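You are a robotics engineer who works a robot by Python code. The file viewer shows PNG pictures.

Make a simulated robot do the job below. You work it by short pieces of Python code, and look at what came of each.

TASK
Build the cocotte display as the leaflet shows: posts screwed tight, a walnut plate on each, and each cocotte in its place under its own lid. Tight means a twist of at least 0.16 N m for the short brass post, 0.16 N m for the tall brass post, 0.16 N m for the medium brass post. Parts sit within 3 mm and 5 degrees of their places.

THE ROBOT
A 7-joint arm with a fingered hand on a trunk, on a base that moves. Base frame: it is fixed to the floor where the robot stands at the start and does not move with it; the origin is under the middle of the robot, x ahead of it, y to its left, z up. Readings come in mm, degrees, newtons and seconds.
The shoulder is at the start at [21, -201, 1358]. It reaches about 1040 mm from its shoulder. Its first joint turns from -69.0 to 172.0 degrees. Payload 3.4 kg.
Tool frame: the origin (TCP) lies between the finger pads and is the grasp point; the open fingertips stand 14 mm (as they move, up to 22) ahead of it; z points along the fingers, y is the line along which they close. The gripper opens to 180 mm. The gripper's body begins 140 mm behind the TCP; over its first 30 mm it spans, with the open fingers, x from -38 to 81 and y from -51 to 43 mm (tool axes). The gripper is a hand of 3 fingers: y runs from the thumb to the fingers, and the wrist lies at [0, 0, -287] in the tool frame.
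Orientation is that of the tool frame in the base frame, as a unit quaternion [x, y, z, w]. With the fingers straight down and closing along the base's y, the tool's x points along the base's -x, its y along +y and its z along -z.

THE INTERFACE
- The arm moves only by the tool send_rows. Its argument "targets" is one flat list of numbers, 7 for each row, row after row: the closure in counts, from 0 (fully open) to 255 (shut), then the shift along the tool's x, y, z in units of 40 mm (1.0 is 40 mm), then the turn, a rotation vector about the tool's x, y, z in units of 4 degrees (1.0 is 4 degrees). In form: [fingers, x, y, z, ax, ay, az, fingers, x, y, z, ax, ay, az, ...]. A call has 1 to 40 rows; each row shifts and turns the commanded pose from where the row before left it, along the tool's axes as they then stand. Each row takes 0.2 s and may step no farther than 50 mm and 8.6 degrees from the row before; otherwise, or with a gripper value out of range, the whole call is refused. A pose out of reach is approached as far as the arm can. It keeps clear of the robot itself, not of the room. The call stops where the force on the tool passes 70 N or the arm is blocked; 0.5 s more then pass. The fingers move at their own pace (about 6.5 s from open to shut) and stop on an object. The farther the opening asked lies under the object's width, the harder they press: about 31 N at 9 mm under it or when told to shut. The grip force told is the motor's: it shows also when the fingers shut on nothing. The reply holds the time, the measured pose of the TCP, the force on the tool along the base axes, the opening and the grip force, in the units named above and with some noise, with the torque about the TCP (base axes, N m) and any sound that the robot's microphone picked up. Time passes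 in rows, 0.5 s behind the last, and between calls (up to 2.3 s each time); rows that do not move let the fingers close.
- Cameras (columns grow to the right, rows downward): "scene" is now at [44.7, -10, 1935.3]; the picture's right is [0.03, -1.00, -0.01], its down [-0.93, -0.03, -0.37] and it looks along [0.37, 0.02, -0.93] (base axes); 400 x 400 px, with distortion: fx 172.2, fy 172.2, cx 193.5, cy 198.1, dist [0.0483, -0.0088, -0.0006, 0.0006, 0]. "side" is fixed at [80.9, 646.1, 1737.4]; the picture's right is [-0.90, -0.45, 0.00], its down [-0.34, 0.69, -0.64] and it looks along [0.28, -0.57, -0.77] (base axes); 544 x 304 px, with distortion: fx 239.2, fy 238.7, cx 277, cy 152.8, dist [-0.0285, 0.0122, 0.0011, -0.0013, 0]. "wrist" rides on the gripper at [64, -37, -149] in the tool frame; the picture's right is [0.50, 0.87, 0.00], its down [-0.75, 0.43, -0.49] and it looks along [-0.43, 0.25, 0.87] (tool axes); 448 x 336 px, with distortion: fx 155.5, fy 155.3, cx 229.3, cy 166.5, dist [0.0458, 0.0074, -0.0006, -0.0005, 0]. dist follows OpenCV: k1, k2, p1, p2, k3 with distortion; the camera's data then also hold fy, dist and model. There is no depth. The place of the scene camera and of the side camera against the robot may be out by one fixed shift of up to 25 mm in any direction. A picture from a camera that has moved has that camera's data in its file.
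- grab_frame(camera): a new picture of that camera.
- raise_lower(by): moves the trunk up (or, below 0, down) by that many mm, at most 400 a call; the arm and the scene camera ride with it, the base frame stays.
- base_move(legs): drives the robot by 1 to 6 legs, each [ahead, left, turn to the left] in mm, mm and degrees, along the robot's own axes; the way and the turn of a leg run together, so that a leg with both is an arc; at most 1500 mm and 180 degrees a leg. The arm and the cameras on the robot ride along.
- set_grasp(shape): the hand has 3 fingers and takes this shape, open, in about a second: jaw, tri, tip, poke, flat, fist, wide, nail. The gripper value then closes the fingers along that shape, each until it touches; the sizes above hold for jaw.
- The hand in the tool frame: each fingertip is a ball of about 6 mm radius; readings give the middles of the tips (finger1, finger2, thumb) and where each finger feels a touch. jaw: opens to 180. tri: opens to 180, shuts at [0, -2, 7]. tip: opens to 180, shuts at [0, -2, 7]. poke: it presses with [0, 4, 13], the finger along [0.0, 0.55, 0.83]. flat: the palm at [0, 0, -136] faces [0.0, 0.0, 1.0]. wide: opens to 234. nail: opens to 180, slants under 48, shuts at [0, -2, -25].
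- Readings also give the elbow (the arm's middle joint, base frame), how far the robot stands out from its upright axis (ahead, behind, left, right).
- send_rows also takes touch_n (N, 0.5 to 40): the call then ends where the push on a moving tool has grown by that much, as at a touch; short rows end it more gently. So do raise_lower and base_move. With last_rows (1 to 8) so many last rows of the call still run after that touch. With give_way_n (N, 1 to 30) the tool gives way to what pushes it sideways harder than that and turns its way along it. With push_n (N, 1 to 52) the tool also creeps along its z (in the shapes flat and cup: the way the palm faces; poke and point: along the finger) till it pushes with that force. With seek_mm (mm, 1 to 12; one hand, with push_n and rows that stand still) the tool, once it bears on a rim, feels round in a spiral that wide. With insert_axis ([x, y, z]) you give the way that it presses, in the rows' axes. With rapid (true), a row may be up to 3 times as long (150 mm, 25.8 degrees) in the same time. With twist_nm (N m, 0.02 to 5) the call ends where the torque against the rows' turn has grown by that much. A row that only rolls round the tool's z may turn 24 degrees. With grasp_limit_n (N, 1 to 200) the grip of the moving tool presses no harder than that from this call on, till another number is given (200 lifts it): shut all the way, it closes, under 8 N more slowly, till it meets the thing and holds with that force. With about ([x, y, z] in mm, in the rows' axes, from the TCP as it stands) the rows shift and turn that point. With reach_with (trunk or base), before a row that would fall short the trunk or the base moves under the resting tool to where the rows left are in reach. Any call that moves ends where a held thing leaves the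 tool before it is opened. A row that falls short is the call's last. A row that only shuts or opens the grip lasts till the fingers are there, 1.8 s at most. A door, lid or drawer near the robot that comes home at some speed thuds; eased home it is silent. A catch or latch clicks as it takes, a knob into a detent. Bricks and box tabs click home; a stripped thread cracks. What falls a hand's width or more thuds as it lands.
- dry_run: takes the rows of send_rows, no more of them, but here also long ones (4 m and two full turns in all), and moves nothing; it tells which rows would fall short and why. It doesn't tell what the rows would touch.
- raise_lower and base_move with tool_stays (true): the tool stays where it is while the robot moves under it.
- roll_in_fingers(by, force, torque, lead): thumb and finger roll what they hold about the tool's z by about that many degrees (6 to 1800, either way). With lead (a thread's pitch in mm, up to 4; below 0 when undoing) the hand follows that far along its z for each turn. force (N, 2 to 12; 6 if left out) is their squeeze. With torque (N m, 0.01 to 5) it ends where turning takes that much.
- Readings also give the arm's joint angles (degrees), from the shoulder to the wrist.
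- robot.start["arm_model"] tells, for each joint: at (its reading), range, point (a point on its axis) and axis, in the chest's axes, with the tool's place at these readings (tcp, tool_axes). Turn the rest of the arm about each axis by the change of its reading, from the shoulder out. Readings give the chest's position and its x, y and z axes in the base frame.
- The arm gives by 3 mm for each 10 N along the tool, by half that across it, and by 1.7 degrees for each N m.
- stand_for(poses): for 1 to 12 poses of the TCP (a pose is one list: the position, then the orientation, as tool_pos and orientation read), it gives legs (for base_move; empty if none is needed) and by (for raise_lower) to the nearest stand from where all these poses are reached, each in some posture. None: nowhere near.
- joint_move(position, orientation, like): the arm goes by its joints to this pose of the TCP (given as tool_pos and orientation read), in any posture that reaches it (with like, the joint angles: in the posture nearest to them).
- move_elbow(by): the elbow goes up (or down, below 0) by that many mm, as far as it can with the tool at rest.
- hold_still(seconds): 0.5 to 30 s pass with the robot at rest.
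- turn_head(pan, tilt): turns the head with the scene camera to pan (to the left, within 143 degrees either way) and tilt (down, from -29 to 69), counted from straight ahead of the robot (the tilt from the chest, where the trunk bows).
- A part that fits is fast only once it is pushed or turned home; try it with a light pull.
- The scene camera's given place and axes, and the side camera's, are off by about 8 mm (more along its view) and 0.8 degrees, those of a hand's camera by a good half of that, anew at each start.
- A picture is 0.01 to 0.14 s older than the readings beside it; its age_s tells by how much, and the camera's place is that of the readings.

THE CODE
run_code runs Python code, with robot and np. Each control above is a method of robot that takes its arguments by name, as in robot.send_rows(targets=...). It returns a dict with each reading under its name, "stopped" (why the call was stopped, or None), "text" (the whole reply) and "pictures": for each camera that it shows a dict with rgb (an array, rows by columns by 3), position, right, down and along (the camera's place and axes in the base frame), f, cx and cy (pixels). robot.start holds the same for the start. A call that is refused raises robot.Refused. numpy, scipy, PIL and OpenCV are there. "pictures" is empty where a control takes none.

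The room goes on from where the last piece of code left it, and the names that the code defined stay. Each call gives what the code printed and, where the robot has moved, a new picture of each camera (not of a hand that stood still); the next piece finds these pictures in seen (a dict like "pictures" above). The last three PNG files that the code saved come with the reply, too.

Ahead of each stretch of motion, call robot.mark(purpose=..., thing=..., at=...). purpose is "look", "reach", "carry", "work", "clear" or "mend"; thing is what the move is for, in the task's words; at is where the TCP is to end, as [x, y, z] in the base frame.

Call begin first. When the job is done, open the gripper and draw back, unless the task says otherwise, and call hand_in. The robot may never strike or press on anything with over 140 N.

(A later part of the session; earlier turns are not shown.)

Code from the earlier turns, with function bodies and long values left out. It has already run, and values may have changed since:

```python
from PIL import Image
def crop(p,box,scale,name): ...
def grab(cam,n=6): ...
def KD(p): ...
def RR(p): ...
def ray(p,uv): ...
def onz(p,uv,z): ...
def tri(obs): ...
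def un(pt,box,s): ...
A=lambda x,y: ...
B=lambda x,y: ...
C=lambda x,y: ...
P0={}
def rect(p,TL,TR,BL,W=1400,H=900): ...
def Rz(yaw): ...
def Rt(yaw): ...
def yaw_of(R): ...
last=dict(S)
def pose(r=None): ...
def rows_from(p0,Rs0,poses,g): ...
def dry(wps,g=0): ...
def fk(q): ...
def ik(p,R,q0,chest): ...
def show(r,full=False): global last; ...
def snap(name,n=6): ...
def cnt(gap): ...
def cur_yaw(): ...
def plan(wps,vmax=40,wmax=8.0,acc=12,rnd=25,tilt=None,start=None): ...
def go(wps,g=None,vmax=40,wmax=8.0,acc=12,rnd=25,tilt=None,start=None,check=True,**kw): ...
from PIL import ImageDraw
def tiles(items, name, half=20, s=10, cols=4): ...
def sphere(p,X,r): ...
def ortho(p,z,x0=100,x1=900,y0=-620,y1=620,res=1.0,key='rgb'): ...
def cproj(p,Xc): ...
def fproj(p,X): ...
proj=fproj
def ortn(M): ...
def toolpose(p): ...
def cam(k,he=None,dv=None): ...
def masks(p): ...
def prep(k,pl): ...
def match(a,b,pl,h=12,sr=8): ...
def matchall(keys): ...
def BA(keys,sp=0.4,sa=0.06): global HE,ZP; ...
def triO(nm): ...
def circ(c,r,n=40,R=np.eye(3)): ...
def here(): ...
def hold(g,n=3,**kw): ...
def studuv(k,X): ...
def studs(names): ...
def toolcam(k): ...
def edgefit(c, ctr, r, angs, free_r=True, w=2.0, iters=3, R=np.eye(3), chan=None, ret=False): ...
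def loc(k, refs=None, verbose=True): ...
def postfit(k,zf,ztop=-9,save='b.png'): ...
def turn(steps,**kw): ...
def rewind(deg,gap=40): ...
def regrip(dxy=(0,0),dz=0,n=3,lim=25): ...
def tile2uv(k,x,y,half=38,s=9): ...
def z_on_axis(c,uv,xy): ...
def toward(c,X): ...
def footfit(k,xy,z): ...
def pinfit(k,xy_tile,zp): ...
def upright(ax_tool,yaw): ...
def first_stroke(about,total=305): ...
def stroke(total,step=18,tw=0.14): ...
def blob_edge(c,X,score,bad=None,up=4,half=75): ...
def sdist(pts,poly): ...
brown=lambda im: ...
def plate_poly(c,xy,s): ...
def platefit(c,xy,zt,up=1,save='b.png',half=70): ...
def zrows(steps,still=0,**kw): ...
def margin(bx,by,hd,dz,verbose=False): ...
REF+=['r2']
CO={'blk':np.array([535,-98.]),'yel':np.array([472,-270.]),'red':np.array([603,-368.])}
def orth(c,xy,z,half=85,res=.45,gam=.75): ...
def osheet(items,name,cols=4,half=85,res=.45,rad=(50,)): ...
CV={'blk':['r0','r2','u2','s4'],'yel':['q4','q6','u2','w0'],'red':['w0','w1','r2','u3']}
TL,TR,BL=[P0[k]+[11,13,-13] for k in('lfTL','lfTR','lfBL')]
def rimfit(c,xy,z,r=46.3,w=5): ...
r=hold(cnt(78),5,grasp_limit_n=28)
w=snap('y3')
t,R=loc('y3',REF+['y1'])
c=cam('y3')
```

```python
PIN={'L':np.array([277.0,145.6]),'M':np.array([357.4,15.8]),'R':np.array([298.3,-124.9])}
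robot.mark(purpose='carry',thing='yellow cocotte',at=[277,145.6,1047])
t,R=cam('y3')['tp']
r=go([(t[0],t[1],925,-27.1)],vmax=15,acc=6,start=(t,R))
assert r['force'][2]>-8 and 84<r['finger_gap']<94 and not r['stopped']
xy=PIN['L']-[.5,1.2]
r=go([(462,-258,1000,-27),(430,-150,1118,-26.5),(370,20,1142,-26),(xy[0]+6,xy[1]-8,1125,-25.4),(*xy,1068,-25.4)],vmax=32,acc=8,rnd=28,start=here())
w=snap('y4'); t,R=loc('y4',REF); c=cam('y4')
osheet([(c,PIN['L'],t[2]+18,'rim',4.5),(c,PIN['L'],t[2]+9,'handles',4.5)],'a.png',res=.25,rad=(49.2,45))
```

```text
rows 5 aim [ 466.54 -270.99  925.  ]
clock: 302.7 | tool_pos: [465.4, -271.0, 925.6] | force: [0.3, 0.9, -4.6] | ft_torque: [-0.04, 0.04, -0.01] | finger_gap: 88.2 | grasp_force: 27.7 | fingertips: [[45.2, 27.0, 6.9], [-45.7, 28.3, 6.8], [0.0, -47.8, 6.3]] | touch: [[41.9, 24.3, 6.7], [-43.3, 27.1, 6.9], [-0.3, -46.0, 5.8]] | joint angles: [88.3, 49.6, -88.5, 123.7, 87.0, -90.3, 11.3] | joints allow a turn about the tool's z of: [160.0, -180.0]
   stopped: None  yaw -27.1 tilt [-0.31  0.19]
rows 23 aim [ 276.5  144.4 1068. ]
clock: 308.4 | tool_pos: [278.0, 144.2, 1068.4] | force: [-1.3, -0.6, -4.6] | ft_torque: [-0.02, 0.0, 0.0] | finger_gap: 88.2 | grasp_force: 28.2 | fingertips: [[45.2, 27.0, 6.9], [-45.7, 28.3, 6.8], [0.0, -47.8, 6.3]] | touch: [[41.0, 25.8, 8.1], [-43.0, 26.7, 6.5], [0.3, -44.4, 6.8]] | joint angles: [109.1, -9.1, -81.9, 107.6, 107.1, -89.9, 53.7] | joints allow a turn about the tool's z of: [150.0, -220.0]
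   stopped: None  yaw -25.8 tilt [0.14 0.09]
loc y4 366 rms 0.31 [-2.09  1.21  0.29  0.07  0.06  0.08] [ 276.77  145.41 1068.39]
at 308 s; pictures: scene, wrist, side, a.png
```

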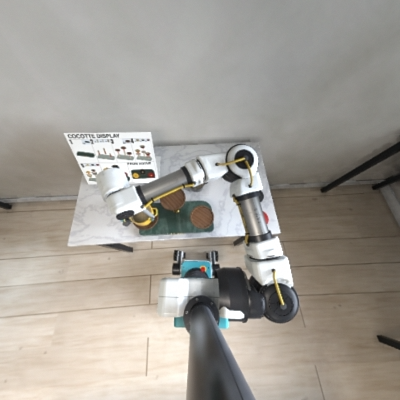

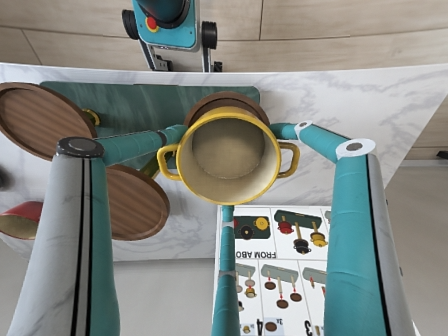

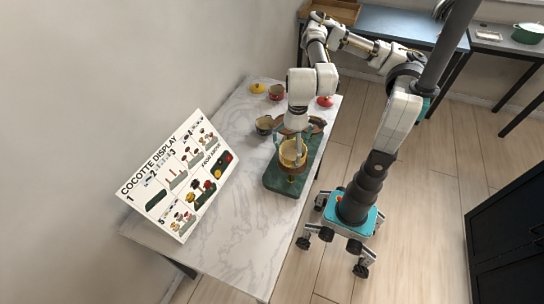

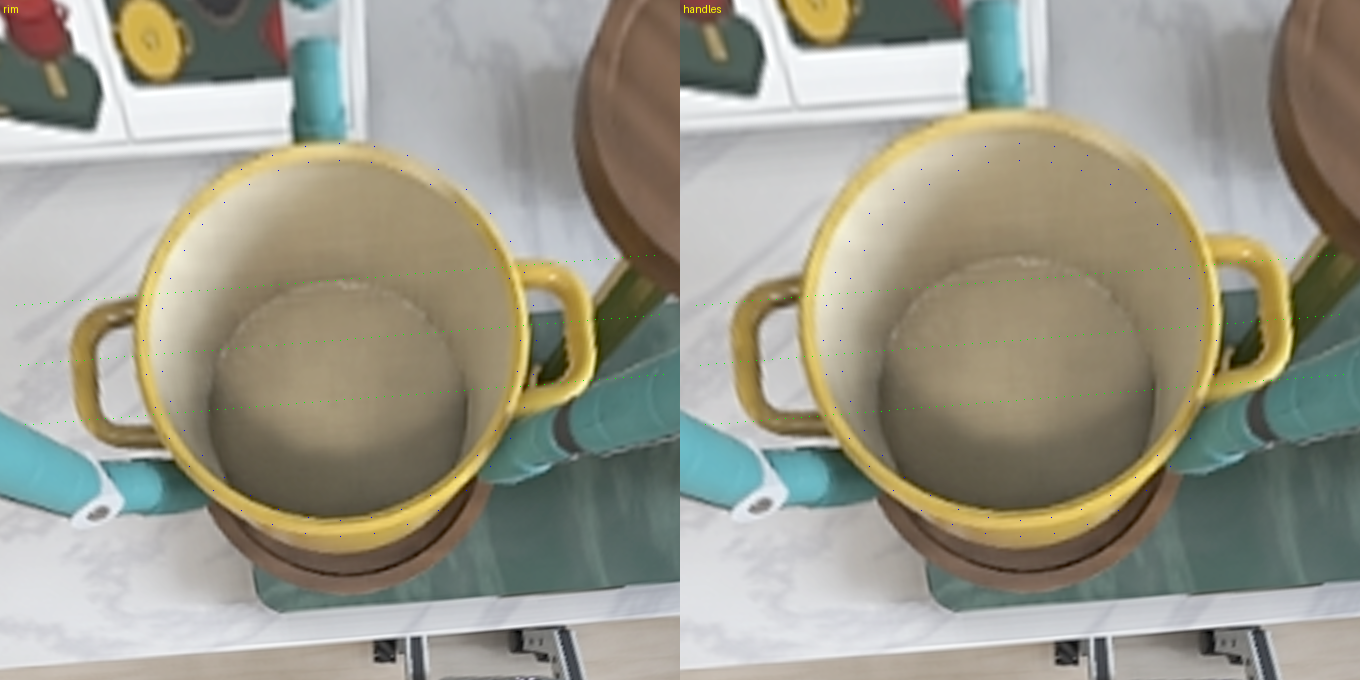

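```python
f=edgefit(c,[*PIN['L'],1016.5],58.6,np.arange(140,228,2),free_r=False,w=1.5); print('plate arc',f[:3])
xy=t[:2]+[-0.1,-1.7]
r=go([(*xy,1058,-25.4),(*xy,1041,-25.4)],vmax=2.5,acc=2,rnd=3,start=(t,R),touch_n=4)
w=snap('y5'); t,R=loc('y5',REF); c=cam('y5')
osheet([(c,PIN['L'],t[2]+18,'rim',4.5),(c,PIN['L'],1017,'plate',4.5)],'a.png',res=.25,rad=(49.2,58.6))
f=edgefit(c,[*PIN['L'],1016.5],58.6,np.arange(150,218,2),free_r=False,w=1.5); print('plate arc',f[:3])
```

```text
plate arc (array([ 276.24,  145.97, 1016.5 ]), np.float64(58.59996951477457), 0.27123536633002265)
rows 12 aim [ 276.67  143.71 1041.  ]
clock: 311.1 | tool_pos: [277.3, 142.4, 1048.5] | force: [-0.4, 0.4, -3.2] | ft_torque: [0.03, -0.06, -0.01] | finger_gap: 88.1 | grasp_force: 28.4 | fingertips: [[44.0, 28.1, 7.2], [-45.9, 29.4, 6.7], [0.0, -47.8, 6.3]] | touch: [[41.6, 25.7, 6.7], [-43.0, 27.8, 7.3], [-0.2, -44.9, 6.5]] | joint angles: [107.7, -9.3, -83.9, 108.7, 105.4, -88.9, 53.9] | joints allow a turn about the tool's z of: [150.0, -220.0] | stopped in row 11: the force on the tool changed by as much as was asked; the commanded pose now lies on the row's line, as far along as the tool got
   stopped: stopped in row 11: the force on the tool changed by as much as was asked; the commanded pose now lies on the row's line, as far along as the tool got  yaw -25.2 tilt [ 0.09 -0.14]
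loc y5 353 rms 0.29 [-1.66  0.83 -0.5   0.05  0.04  0.06] [ 275.63  143.52 1048.39]
plate arc (array([ 276.4 ,  147.07, 1016.5 ]), np.float64(58.599981060295946), 0.33568531452353817)
at 311 s; pictures: scene, wrist, side, a.png
```

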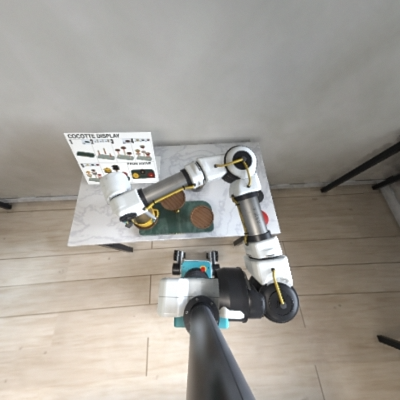

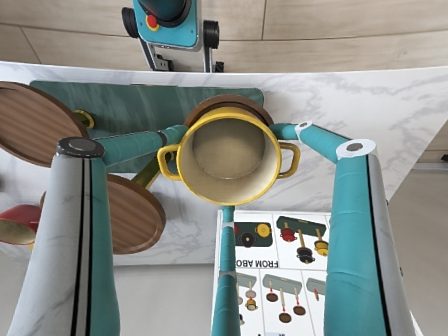

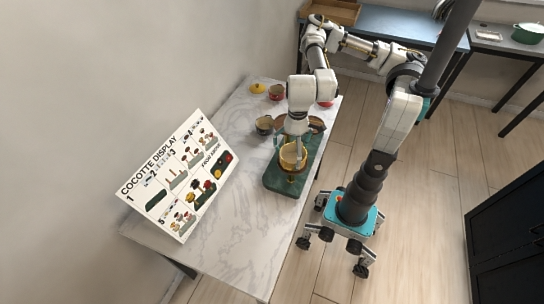

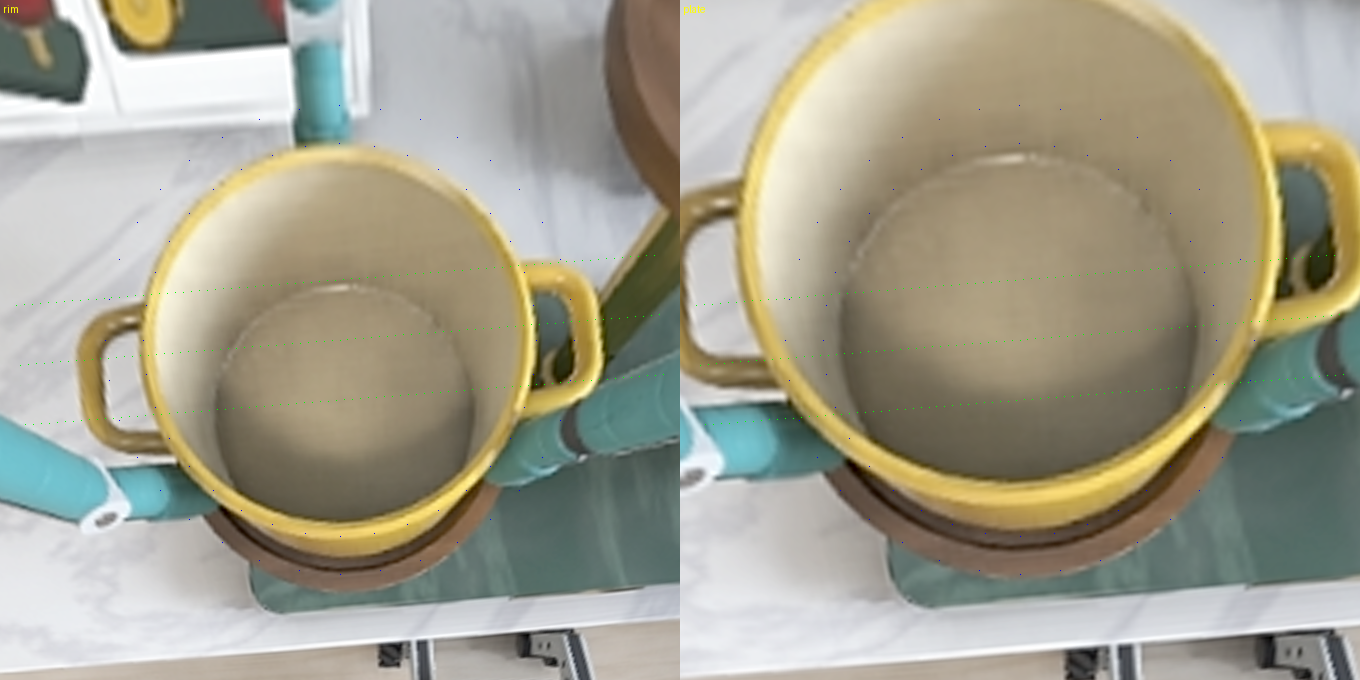

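```python
r=zrows([1,.8],still=2)
assert r['mean force'][2]>-2
robot.mark(purpose='clear',thing='yellow cocotte',at=[276,144,1105])
r=hold(cnt(124),1)
robot.mark(purpose='reach',thing='black cocotte',at=[529.5,-96.5,885])
w=snap('y6'); t,R=loc('y6',REF)
r=go([(t[0],t[1]+1,1098,-25.2),(310,115,1124,-25),(480,-50,1100,-21),(529.5,-96.5,1000,-19.5),(529.5,-96.5,942,-19.5)],vmax=36,acc=10,rnd=24,start=(t,R))
w=snap('b1'); loc('b1',REF); c=cam('b1')
osheet([(c,(529.5,-96.5),902,'902',10.5),(c,(529.5,-96.5),893,'893',10.5)],'a.png',res=.25,rad=(49.2,45))
c=cam('y6'); osheet([(c,PIN['L'],1066,'rim',4.5),(c,PIN['L'],1017,'plate',4.5)],'b.png',res=.25,rad=(49.2,58.6))
```

```text
clock: 311.9 | tool_pos: [277.4, 141.9, 1048.2] | force: [-0.3, 0.6, 0.9] | mean force: [-0.02, -0.13, 0.23] | ft_torque: [0.11, -0.02, 0.0] | finger_gap: 88.1 | grasp_force: 28.1 | fingertips: [[45.5, 28.0, 7.5], [-45.9, 29.4, 6.7], [0.0, -47.8, 6.3]] | touch: [[42.1, 26.3, 6.4], [-43.2, 28.0, 7.2], [0.2, -45.0, 6.5]] | joint angles: [107.6, -9.1, -83.9, 108.9, 105.3, -88.8, 53.9] | joints allow a turn about the tool's z of: [150.0, -220.0]
   stopped: None  yaw -25.2 tilt [ 0.11 -0.02]
clock: 315.1 | tool_pos: [276.9, 143.4, 1048.1] | force: [1.1, 0.6, -0.2] | mean force: [-0.03, -0.09, -0.41] | ft_torque: [0.03, -0.03, 0.01] | finger_gap: 124.1 | grasp_force: 0.0 | fingertips: [[58.7, 34.4, 7.1], [-59.4, 34.6, 6.5], [0.5, -68.6, 7.2]] | joint angles: [107.5, -9.2, -83.9, 108.8, 105.2, -88.7, 54.0] | joints allow a turn about the tool's z of: [150.0, -220.0]
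   stopped: None  yaw -25.2 tilt [ 0.11 -0.02]
loc y6 346 rms 0.23 [-1.43 -0.38  0.11 -0.01  0.01  0.02] [ 275.62  143.76 1047.7 ]
rows 18 aim [529.5 -96.5 942. ]
clock: 319.2 | tool_pos: [530.1, -99.0, 939.2] | force: [0.7, 0.7, -0.5] | ft_torque: [0.03, -0.03, 0.01] | finger_gap: 124.1 | grasp_force: 0.0 | fingertips: [[58.7, 34.4, 7.1], [-59.4, 34.6, 6.5], [0.5, -68.6, 7.2]] | joint angles: [92.1, 22.6, -90.7, 102.2, 89.4, -89.7, 9.4] | joints allow a turn about the tool's z of: [160.0, -180.0]
   stopped: None  yaw -19.8 tilt [ 0.07 -0.25]
loc b1 466 rms 0.39 [ 0.07  0.09  1.09  0.01 -0.04  0.06] [530.41 -98.82 939.9 ]
at 319 s; pictures: scene, wrist, side, a.png, b.png
```

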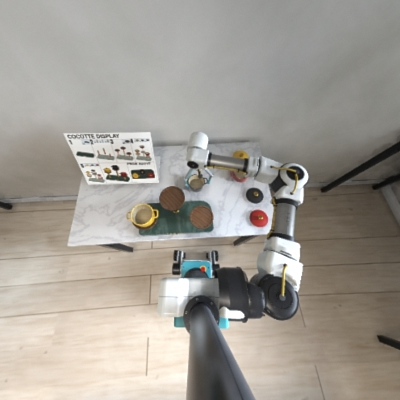

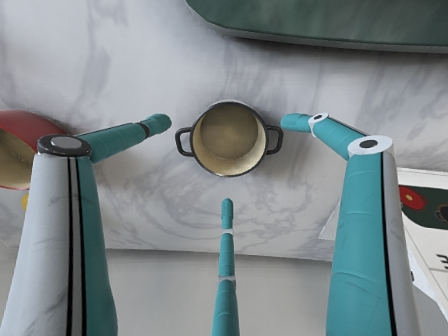

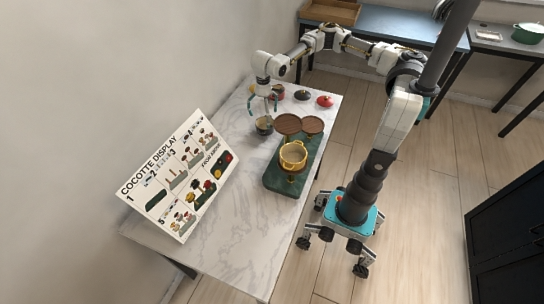

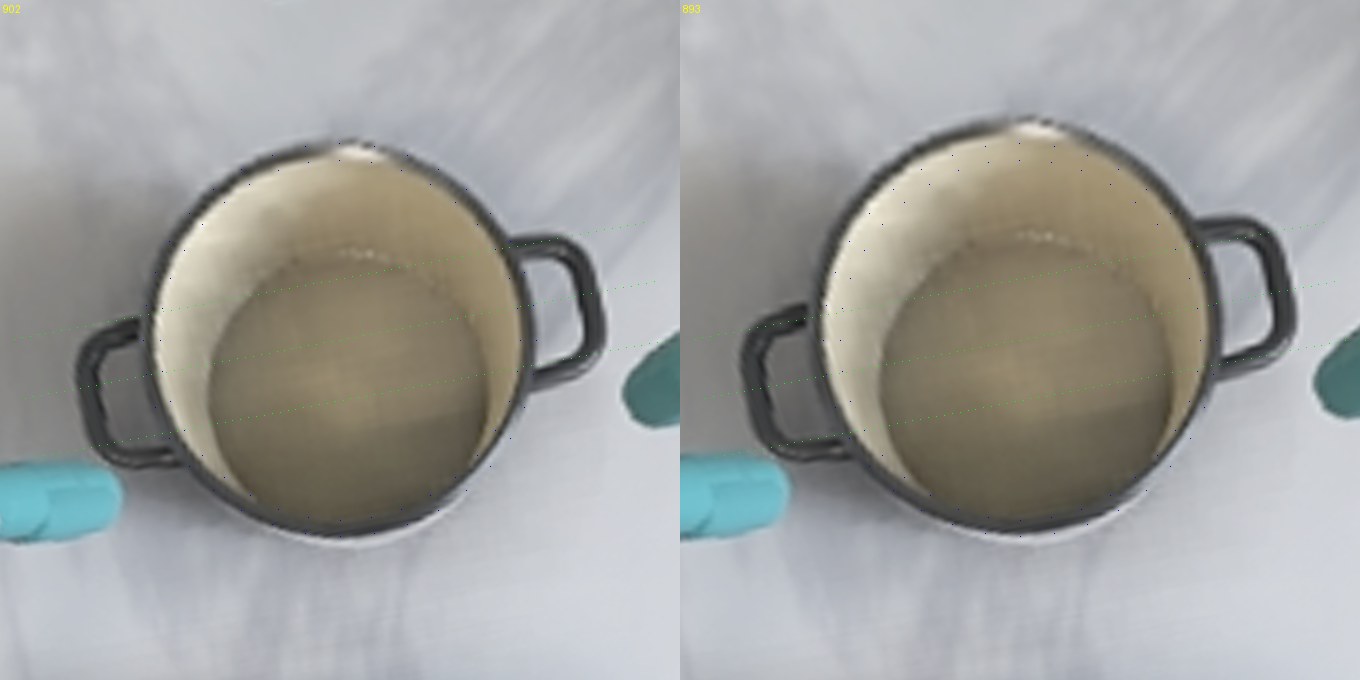

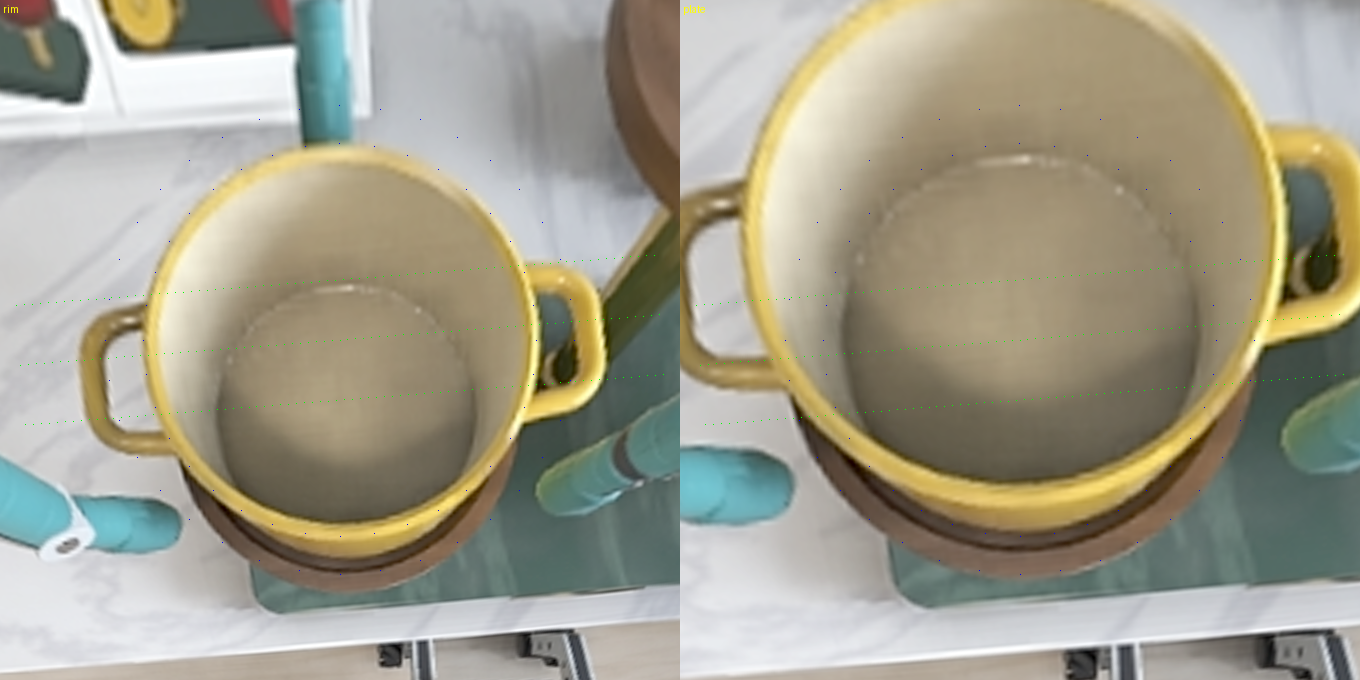

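```python
r=go([(529.7,-96.5,918,-19.4),(529.7,-96.5,885,-19.4)],vmax=15,acc=7,rnd=10,start=cam('b1')['tp'])
w=snap('b2'); t,R=loc('b2',REF+['b1'])
assert np.linalg.norm(r['force'])<3 and abs(t[2]-885)<4
r=hold(cnt(78),5,grasp_limit_n=28)
assert 84<r['finger_gap']<94 and r['grasp_force']>20
w=snap('b3'); t,R=loc('b3',REF+['b1']); c=cam('b3'); zg=t[2]
osheet([(c,t[:2],902,'902',10.6),(c,t[:2],893,'893',10.6)],'b.png',res=.25,rad=(49.2,45))
robot.mark(purpose='carry',thing='black cocotte',at=[357.4,15.8,1098])
xy=PIN['M']-[.5,1.2]
r=go([(t[0],t[1],940,-19.6),(500,-76,1085,-21.5),(420,-25,1145,-24.5),(xy[0]+5,xy[1]-3,1140,-25.5),(*xy,1119,-25.5)],vmax=32,acc=8,rnd=26,start=(t,R))
w=snap('b4'); t,R=loc('b4',REF); c=cam('b4')
osheet([(c,PIN['M'],t[2]+902-zg,'rim',4.5),(c,PIN['M'],1067.5,'plate',4.5)],'a.png',res=.25,rad=(49.2,58.6))
```

```text
rows 6 aim [529.7 -96.5 885. ]
clock: 320.8 | tool_pos: [530.1, -96.5, 885.4] | force: [0.1, 1.2, 0.0] | ft_torque: [0.0, 0.02, 0.0] | finger_gap: 124.1 | grasp_force: 0.0 | fingertips: [[58.7, 34.4, 7.1], [-59.4, 34.6, 6.5], [0.5, -68.6, 7.2]] | joint angles: [87.5, 22.1, -93.2, 101.2, 84.5, -86.4, 8.7] | joints allow a turn about the tool's z of: [160.0, -180.0]
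   stopped: None  yaw -19.2 tilt [-0.06 -0.34]
loc b2 389 rms 0.42 [-0.11 -0.34 -0.41 -0.04  0.03 -0.06] [529.75 -97.02 885.53]
clock: 323.5 | tool_pos: [530.1, -96.0, 884.0] | force: [0.1, -1.0, -0.4] | mean force: [-0.02, -0.71, -0.17] | ft_torque: [0.06, 0.02, -0.01] | finger_gap: 88.5 | grasp_force: 27.9 | fingertips: [[46.2, 27.1, 6.7], [-45.1, 27.0, 6.9], [-0.3, -49.0, 6.2]] | touch: [[42.4, 24.4, 7.1], [-42.2, 25.6, 7.0], [0.7, -45.7, 6.0]] | joint angles: [87.5, 22.1, -93.2, 101.3, 84.4, -86.3, 8.8] | joints allow a turn about the tool's z of: [160.0, -180.0]
   stopped: None  yaw -19.2 tilt [-0.04 -0.23]
loc b3 388 rms 0.43 [ 0.4  -0.09 -1.75  0.15 -0.07  0.04] [530.02 -96.47 884.2 ]
rows 17 aim [ 356.9   14.6 1119. ]
clock: 327.6 | tool_pos: [358.0, 14.5, 1120.8] | force: [0.8, -1.6, -4.5] | ft_torque: [0.0, 0.04, 0.01] | finger_gap: 88.4 | grasp_force: 27.9 | fingertips: [[46.2, 27.1, 6.7], [-45.1, 27.0, 6.9], [-0.3, -49.0, 6.2]] | touch: [[42.8, 25.8, 6.9], [-42.3, 26.2, 6.9], [1.1, -46.3, 6.1]] | joint angles: [109.8, 10.5, -77.5, 113.9, 112.1, -97.0, 42.1] | joints allow a turn about the tool's z of: [170.0, -220.0]
   stopped: None  yaw -25.4 tilt [-0.27 -0.17]
loc b4 291 rms 0.30 [-1.01  0.45  0.15  0.    0.03  0.06] [ 355.95   15.25 1121.05]
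at 328 s; pictures: scene, wrist, side, b.png, a.png
```

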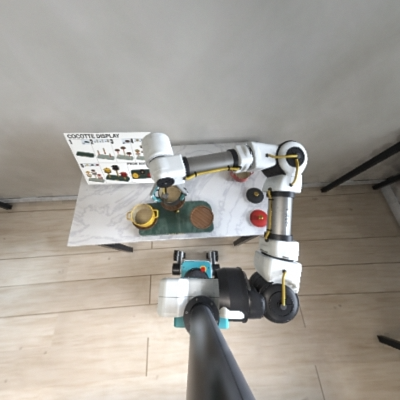

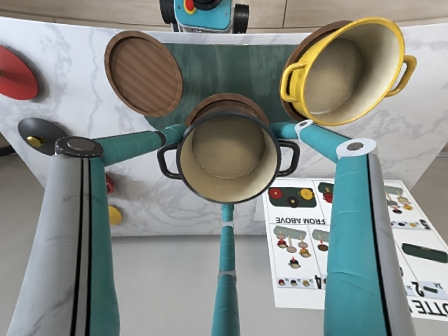

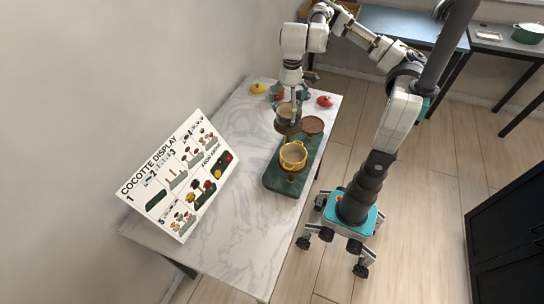

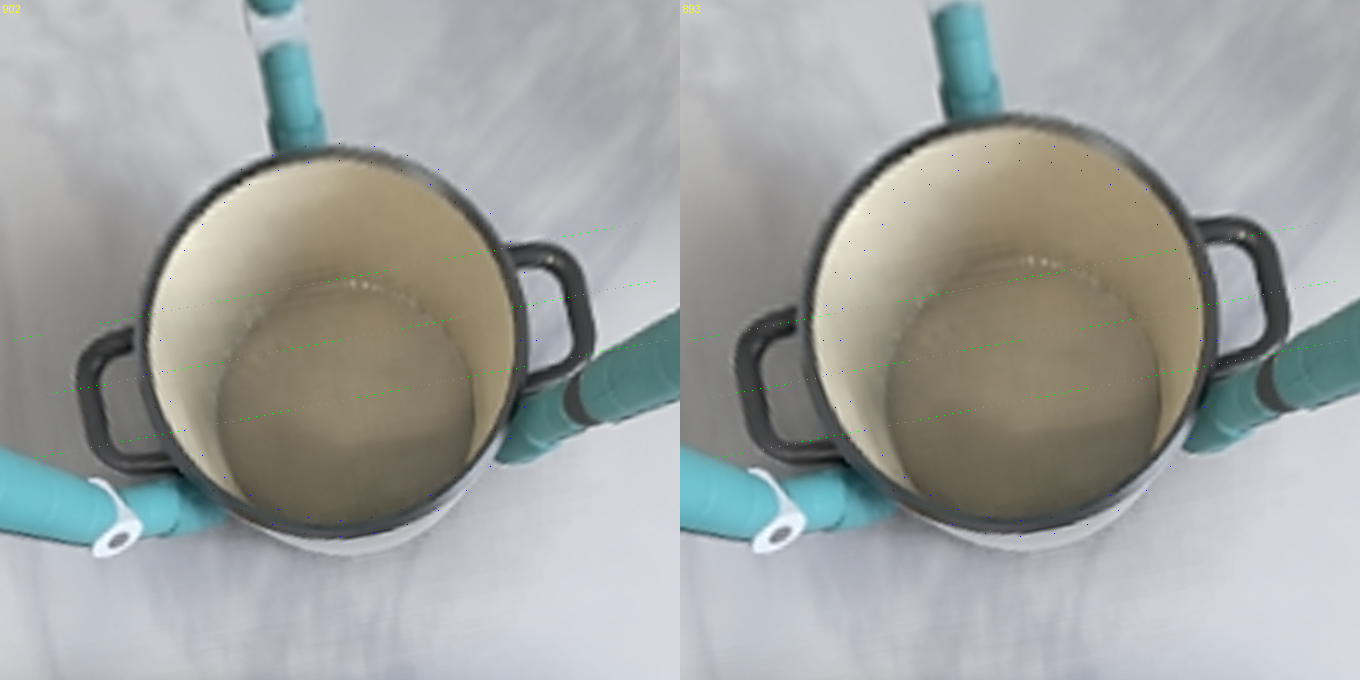

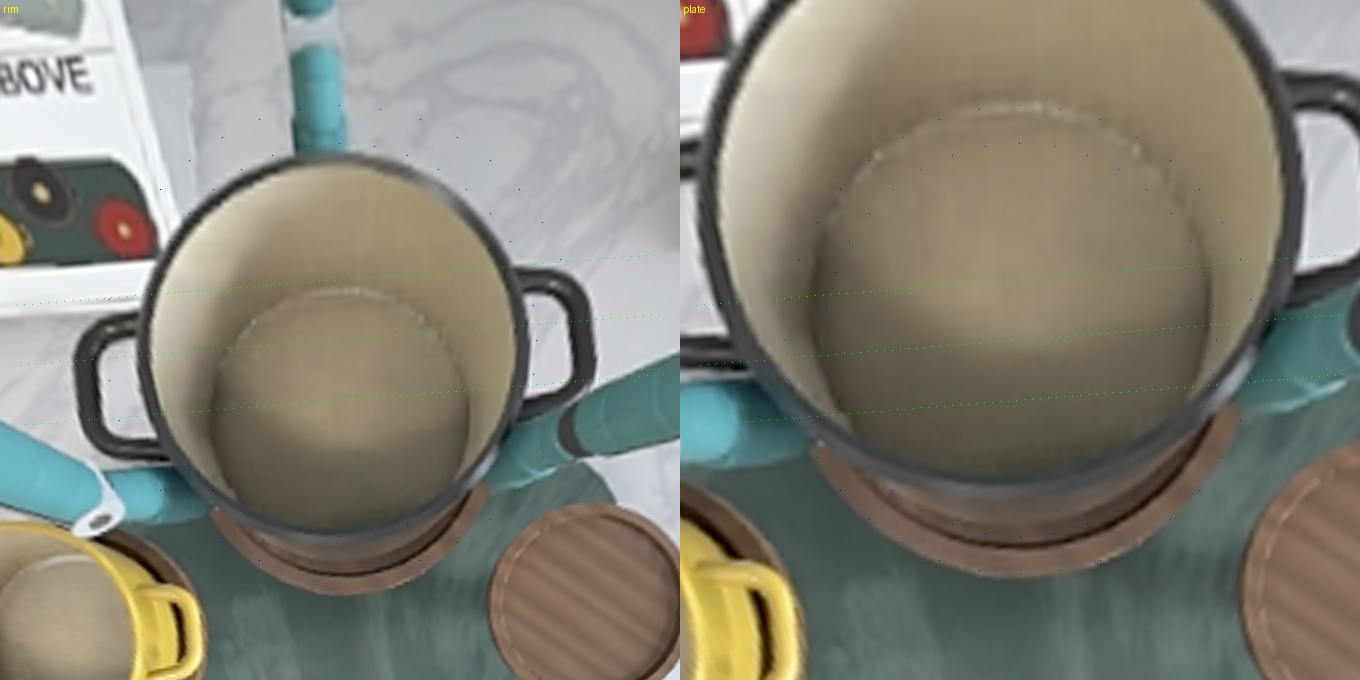

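```python
xy=t[:2]+[1.6,-1.7]
r=go([(*xy,1110,-25.5),(*xy,1092,-25.5)],vmax=2.5,acc=2,rnd=3,start=(t,R),touch_n=4)
r=zrows([1,.8],still=2)
w=snap('b5'); t,R=loc('b5',REF); c=cam('b5')
osheet([(c,PIN['M'],t[2]+902-zg,'rim',4.5),(c,PIN['M'],1067.5,'plate',4.5)],'a.png',res=.25,rad=(49.2,58.6))
osheet([(cam(k),(598.5,-370),z,k,9) for k in('y1','y2') for z in(902,893)],'b.png',res=.45,rad=(49.2,45))
```

```text
rows 13 aim [ 357.55   13.55 1092.  ]
clock: 330.7 | tool_pos: [360.1, 13.5, 1099.1] | force: [0.4, 0.1, -1.9] | ft_torque: [0.02, 0.06, 0.0] | finger_gap: 88.3 | grasp_force: 27.7 | fingertips: [[45.3, 27.8, 7.3], [-45.1, 27.0, 6.9], [-0.3, -49.0, 6.2]] | touch: [[42.1, 26.4, 7.7], [-44.0, 25.4, 7.6], [0.2, -45.2, 6.0]] | joint angles: [107.9, 11.0, -79.3, 115.7, 109.4, -95.5, 42.9] | joints allow a turn about the tool's z of: [170.0, -220.0] | stopped in row 13: the force on the tool changed by as much as was asked; the commanded pose now lies on the row's line, as far along as the tool got
   stopped: stopped in row 13: the force on the tool changed by as much as was asked; the commanded pose now lies on the row's line, as far along as the tool got  yaw -25.8 tilt [0.14 0.09]
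clock: 331.7 | tool_pos: [360.2, 13.4, 1097.5] | force: [1.2, 0.3, 1.6] | mean force: [1.2, -0.46, 1.31] | ft_torque: [0.0, -0.01, 0.0] | finger_gap: 88.3 | grasp_force: 28.4 | fingertips: [[44.8, 27.1, 7.1], [-44.9, 28.1, 6.9], [-0.3, -49.0, 6.2]] | touch: [[43.6, 25.8, 7.6], [-41.8, 27.3, 6.9], [-0.2, -45.4, 5.1]] | joint angles: [107.9, 10.9, -79.3, 115.8, 109.3, -95.4, 43.2] | joints allow a turn about the tool's z of: [170.0, -220.0]
   stopped: None  yaw -25.9 tilt [0.25 0.06]
loc b5 302 rms 0.36 [-1.18  0.12  1.47  0.03  0.    0.06] [ 358.22   14.26 1098.13]
at 332 s; pictures: scene, wrist, side, a.png, b.png
```

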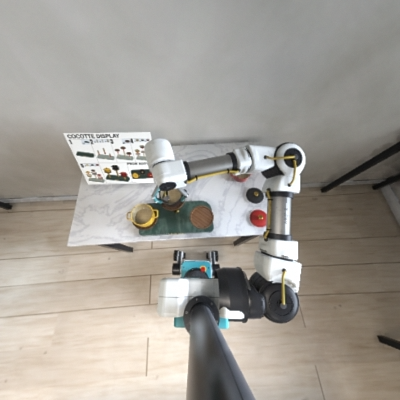

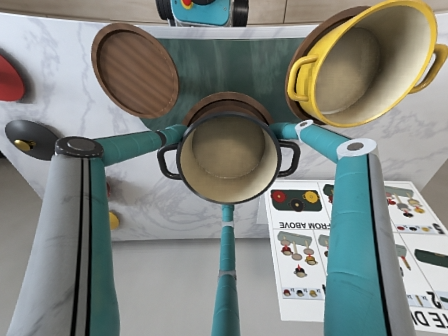

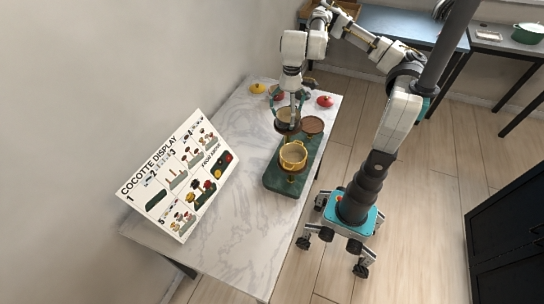

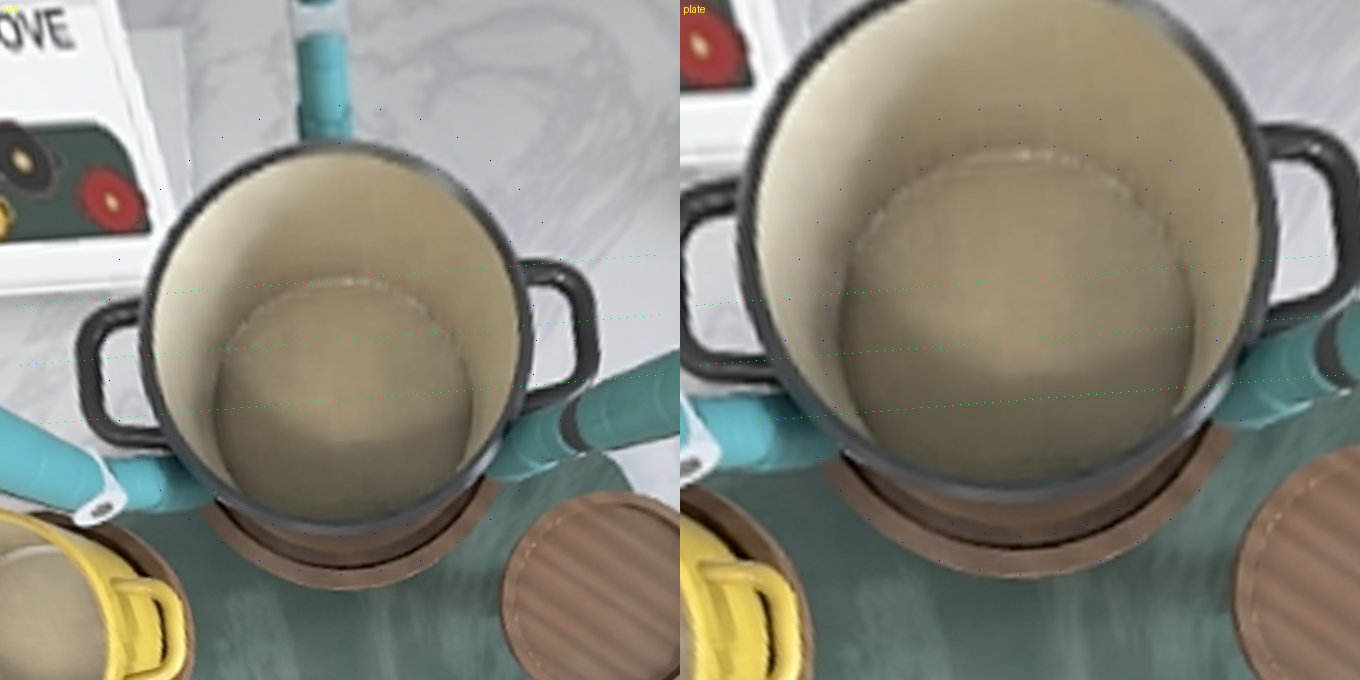

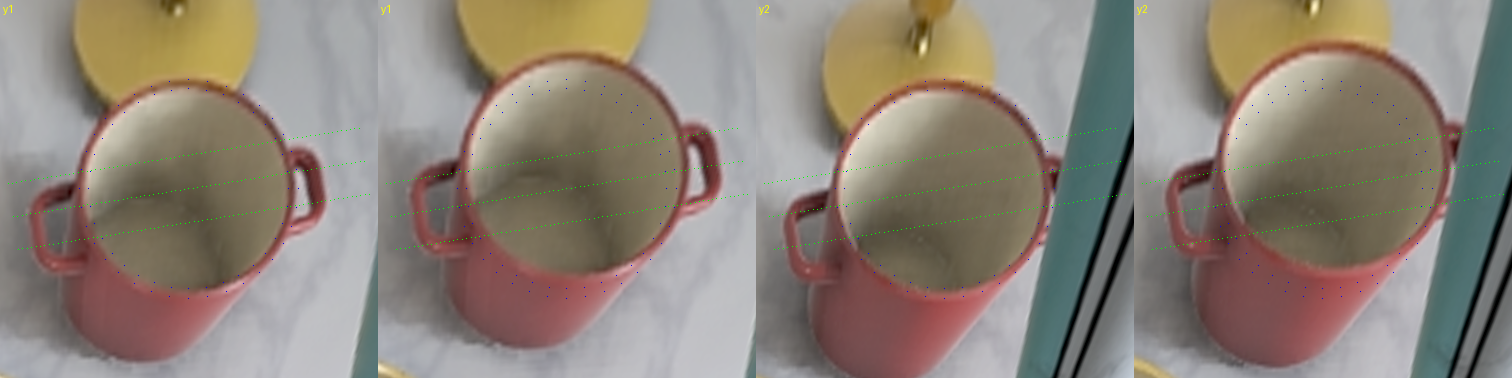

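```python
robot.mark(purpose='clear',thing='black cocotte',at=[358,15,1155])
r=hold(cnt(122),1)
robot.mark(purpose='reach',thing='red cocotte',at=[599,-368.5,885])
w=snap('b6'); t,R=loc('b6',REF)
r=go([(t[0],t[1]+1,1150,-25.8),(385,-25,1172,-25.3),(555,-300,1090,-22),(599,-368.5,1000,-21),(599,-368.5,943,-21)],vmax=38,acc=10,rnd=24,start=(t,R))
REF+=['y1']
w=snap('d1'); loc('d1',REF); c=cam('d1')
osheet([(c,(599,-368.5),902,'902',9),(c,(599,-368.5),893,'893',9)],'a.png',res=.25,rad=(49.2,45))
c=cam('b6'); osheet([(c,PIN['M'],1116,'rim',4.5),(c,PIN['M'],1067.5,'plate',4.5)],'b.png',res=.25,rad=(49.2,58.6))
```

```text
clock: 334.9 | tool_pos: [358.7, 12.3, 1098.3] | force: [-0.2, 0.0, 0.4] | mean force: [-0.05, -0.19, -0.45] | ft_torque: [-0.01, 0.03, 0.04] | finger_gap: 122.0 | grasp_force: 0.1 | fingertips: [[57.7, 34.0, 8.6], [-59.5, 33.9, 8.2], [0.1, -67.8, 7.1]] | joint angles: [107.9, 11.0, -79.2, 116.0, 109.4, -95.4, 43.2] | joints allow a turn about the tool's z of: [170.0, -220.0]
   stopped: None  yaw -25.8 tilt [0.25 0.06]
loc b6 271 rms 0.31 [-0.85 -0.12  0.97  0.    0.06  0.01] [ 357.67   14.09 1098.29]
rows 20 aim [ 599.  -368.5  943. ]
clock: 340.2 | tool_pos: [601.5, -371.4, 939.3] | force: [0.2, 0.5, 0.3] | ft_torque: [0.02, -0.01, 0.01] | finger_gap: 122.0 | grasp_force: 0.1 | fingertips: [[57.7, 34.0, 8.6], [-59.5, 33.9, 8.2], [0.1, -67.8, 7.1]] | joint angles: [90.9, 46.3, -88.7, 94.4, 88.8, -90.4, -20.7] | joints allow a turn about the tool's z of: [190.0, -150.0]
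   stopped: None  yaw -21.1 tilt [-0.07  0.25]
loc d1 215 rms 0.39 [ 0.47  0.29 -0.82  0.05  0.01 -0.02] [ 601.96 -370.54  939.27]
at 340 s; pictures: scene, wrist, side, a.png, b.png
```

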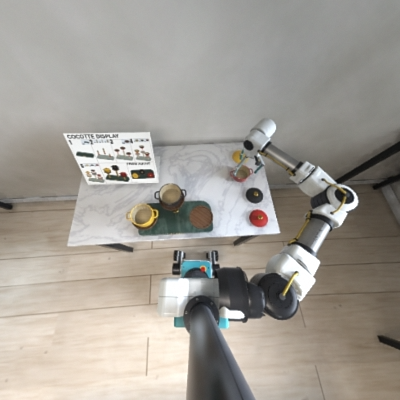

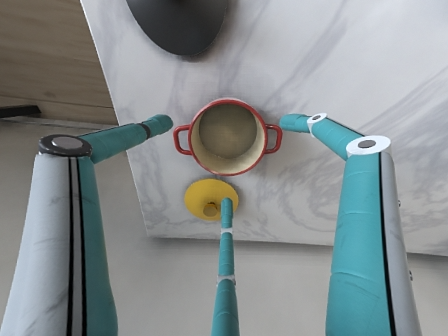

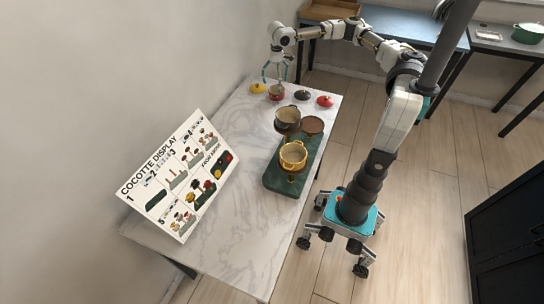

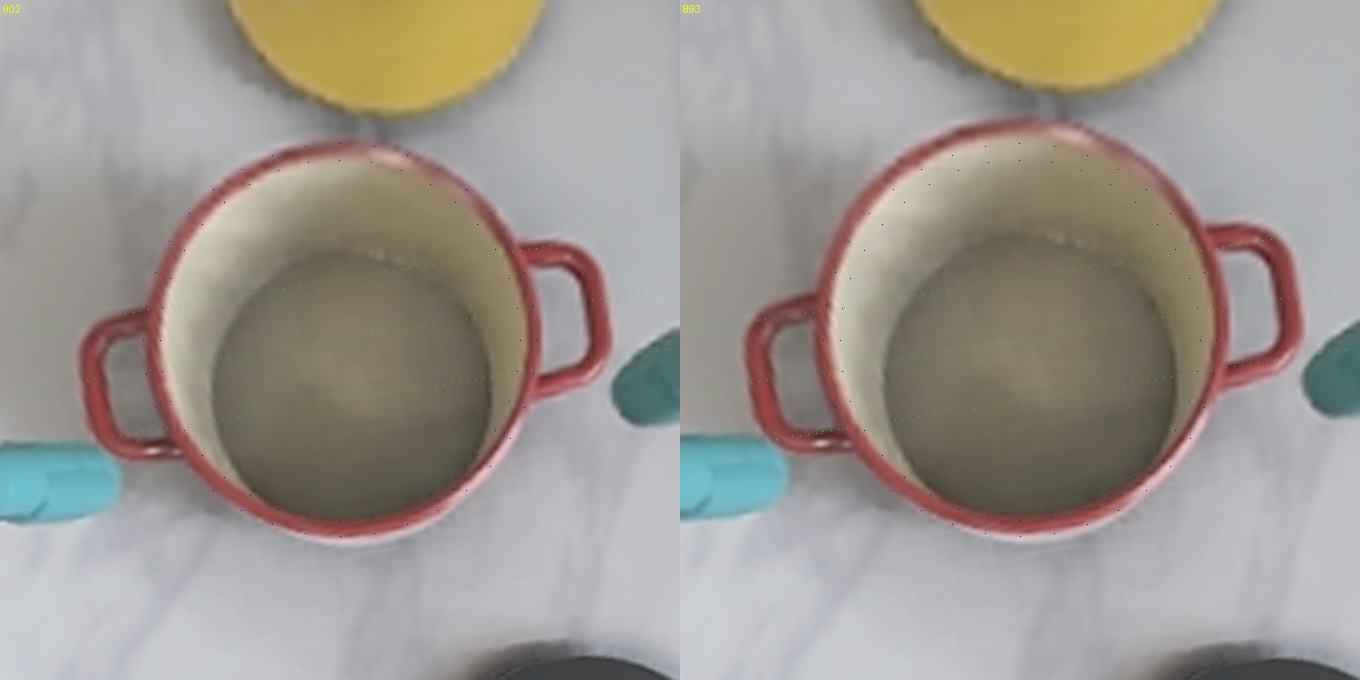

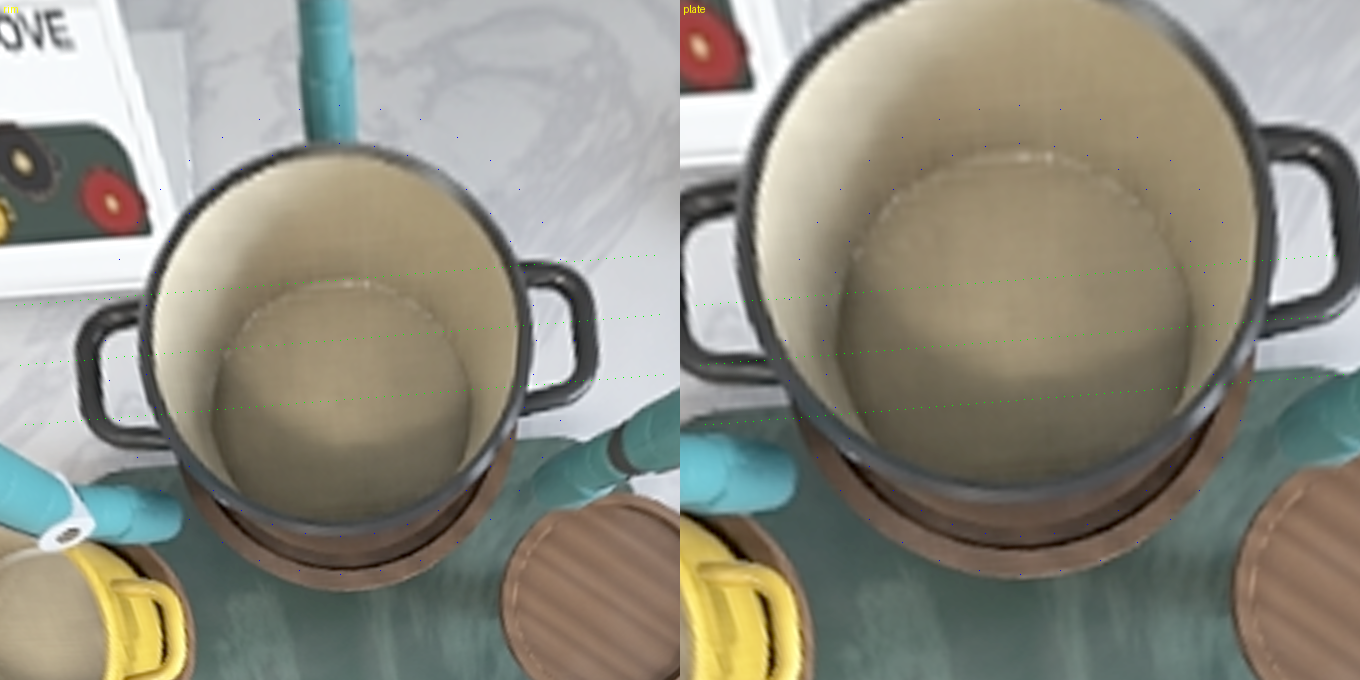

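```python
r=go([(599.3,-369.7,918,-22),(599.3,-369.7,885.5,-22)],vmax=15,acc=7,rnd=10,start=cam('d1')['tp'])
w=snap('d2'); t,R=loc('d2',REF+['d1'])
assert np.linalg.norm(r['force'])<3 and abs(t[2]-885)<4
r=hold(cnt(78),5,grasp_limit_n=28)
assert 84<r['finger_gap']<94 and r['grasp_force']>20
w=snap('d3'); t,R=loc('d3',REF+['d1']); c=cam('d3'); zg=t[2]
robot.mark(purpose='carry',thing='red cocotte',at=[298.3,-124.9,998])
xy=PIN['R']-[0,1.4]
r=go([(t[0],t[1],935,-22),(520,-305,1010,-23),(370,-185,1045,-25),(xy[0]+5,xy[1]-4,1040,-25.5),(*xy,1020,-25.5)],vmax=32,acc=8,rnd=26,start=(t,R))
w=snap('d4'); t,R=loc('d4',REF); c=cam('d4')
osheet([(c,PIN['R'],t[2]+902-zg,'rim',4.5),(c,PIN['R'],967,'plate',4.5)],'a.png',res=.25,rad=(49.2,58.6))
```

```text
rows 6 aim [ 599.3 -369.7  885.5]
clock: 342.0 | tool_pos: [597.7, -369.8, 886.4] | force: [-0.4, -0.3, -0.1] | ft_torque: [0.04, -0.01, -0.02] | finger_gap: 122.0 | grasp_force: 0.0 | fingertips: [[57.7, 34.0, 8.6], [-59.5, 33.9, 8.2], [0.1, -67.8, 7.1]] | joint angles: [88.0, 46.4, -92.0, 94.7, 86.3, -85.1, -19.8] | joints allow a turn about the tool's z of: [190.0, -150.0]
   stopped: None  yaw -21.6 tilt [-0.09  0.13]
loc d2 136 rms 0.57 [ 0.28 -0.95 -1.39 -0.01  0.1  -0.12] [ 598.21 -369.28  884.84]
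clock: 343.7 | tool_pos: [598.7, -369.6, 884.9] | force: [-0.6, -1.8, 0.0] | mean force: [0.04, -0.6, 0.12] | ft_torque: [0.02, -0.03, 0.02] | finger_gap: 88.5 | grasp_force: 27.3 | fingertips: [[44.4, 26.0, 6.8], [-46.6, 27.2, 7.2], [0.1, -49.4, 6.5]] | touch: [[41.3, 25.1, 7.1], [-44.3, 26.3, 6.9], [-0.7, -46.9, 5.9]] | joint angles: [87.9, 46.5, -92.0, 94.8, 86.3, -85.0, -19.8] | joints allow a turn about the tool's z of: [190.0, -150.0]
   stopped: None  yaw -21.6 tilt [0.04 0.23]
loc d3 142 rms 0.61 [ 1.09 -1.47 -1.78  0.04  0.06 -0.01] [ 598.07 -369.59  884.54]
rows 19 aim [ 298.3 -126.3 1020. ]
clock: 347.9 | tool_pos: [298.1, -124.1, 1021.3] | force: [-0.2, 0.8, -4.5] | ft_torque: [0.02, 0.01, 0.03] | finger_gap: 88.3 | grasp_force: 28.0 | fingertips: [[43.7, 26.9, 7.0], [-46.5, 27.9, 7.3], [0.1, -49.4, 6.5]] | touch: [[41.1, 25.2, 7.0], [-43.6, 27.2, 7.3], [-0.3, -46.0, 6.2]] | joint angles: [102.1, 32.0, -83.0, 143.3, 104.7, -90.9, 47.4] | joints allow a turn about the tool's z of: [130.0, -220.0]
   stopped: None  yaw -25.5 tilt [-0.05 -0.22]
loc d4 531 rms 0.19 [-1.05 -0.12 -0.34 -0.03  0.09 -0.03] [ 296.47 -123.77 1020.77]
at 348 s; pictures: scene, wrist, side, a.png
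```

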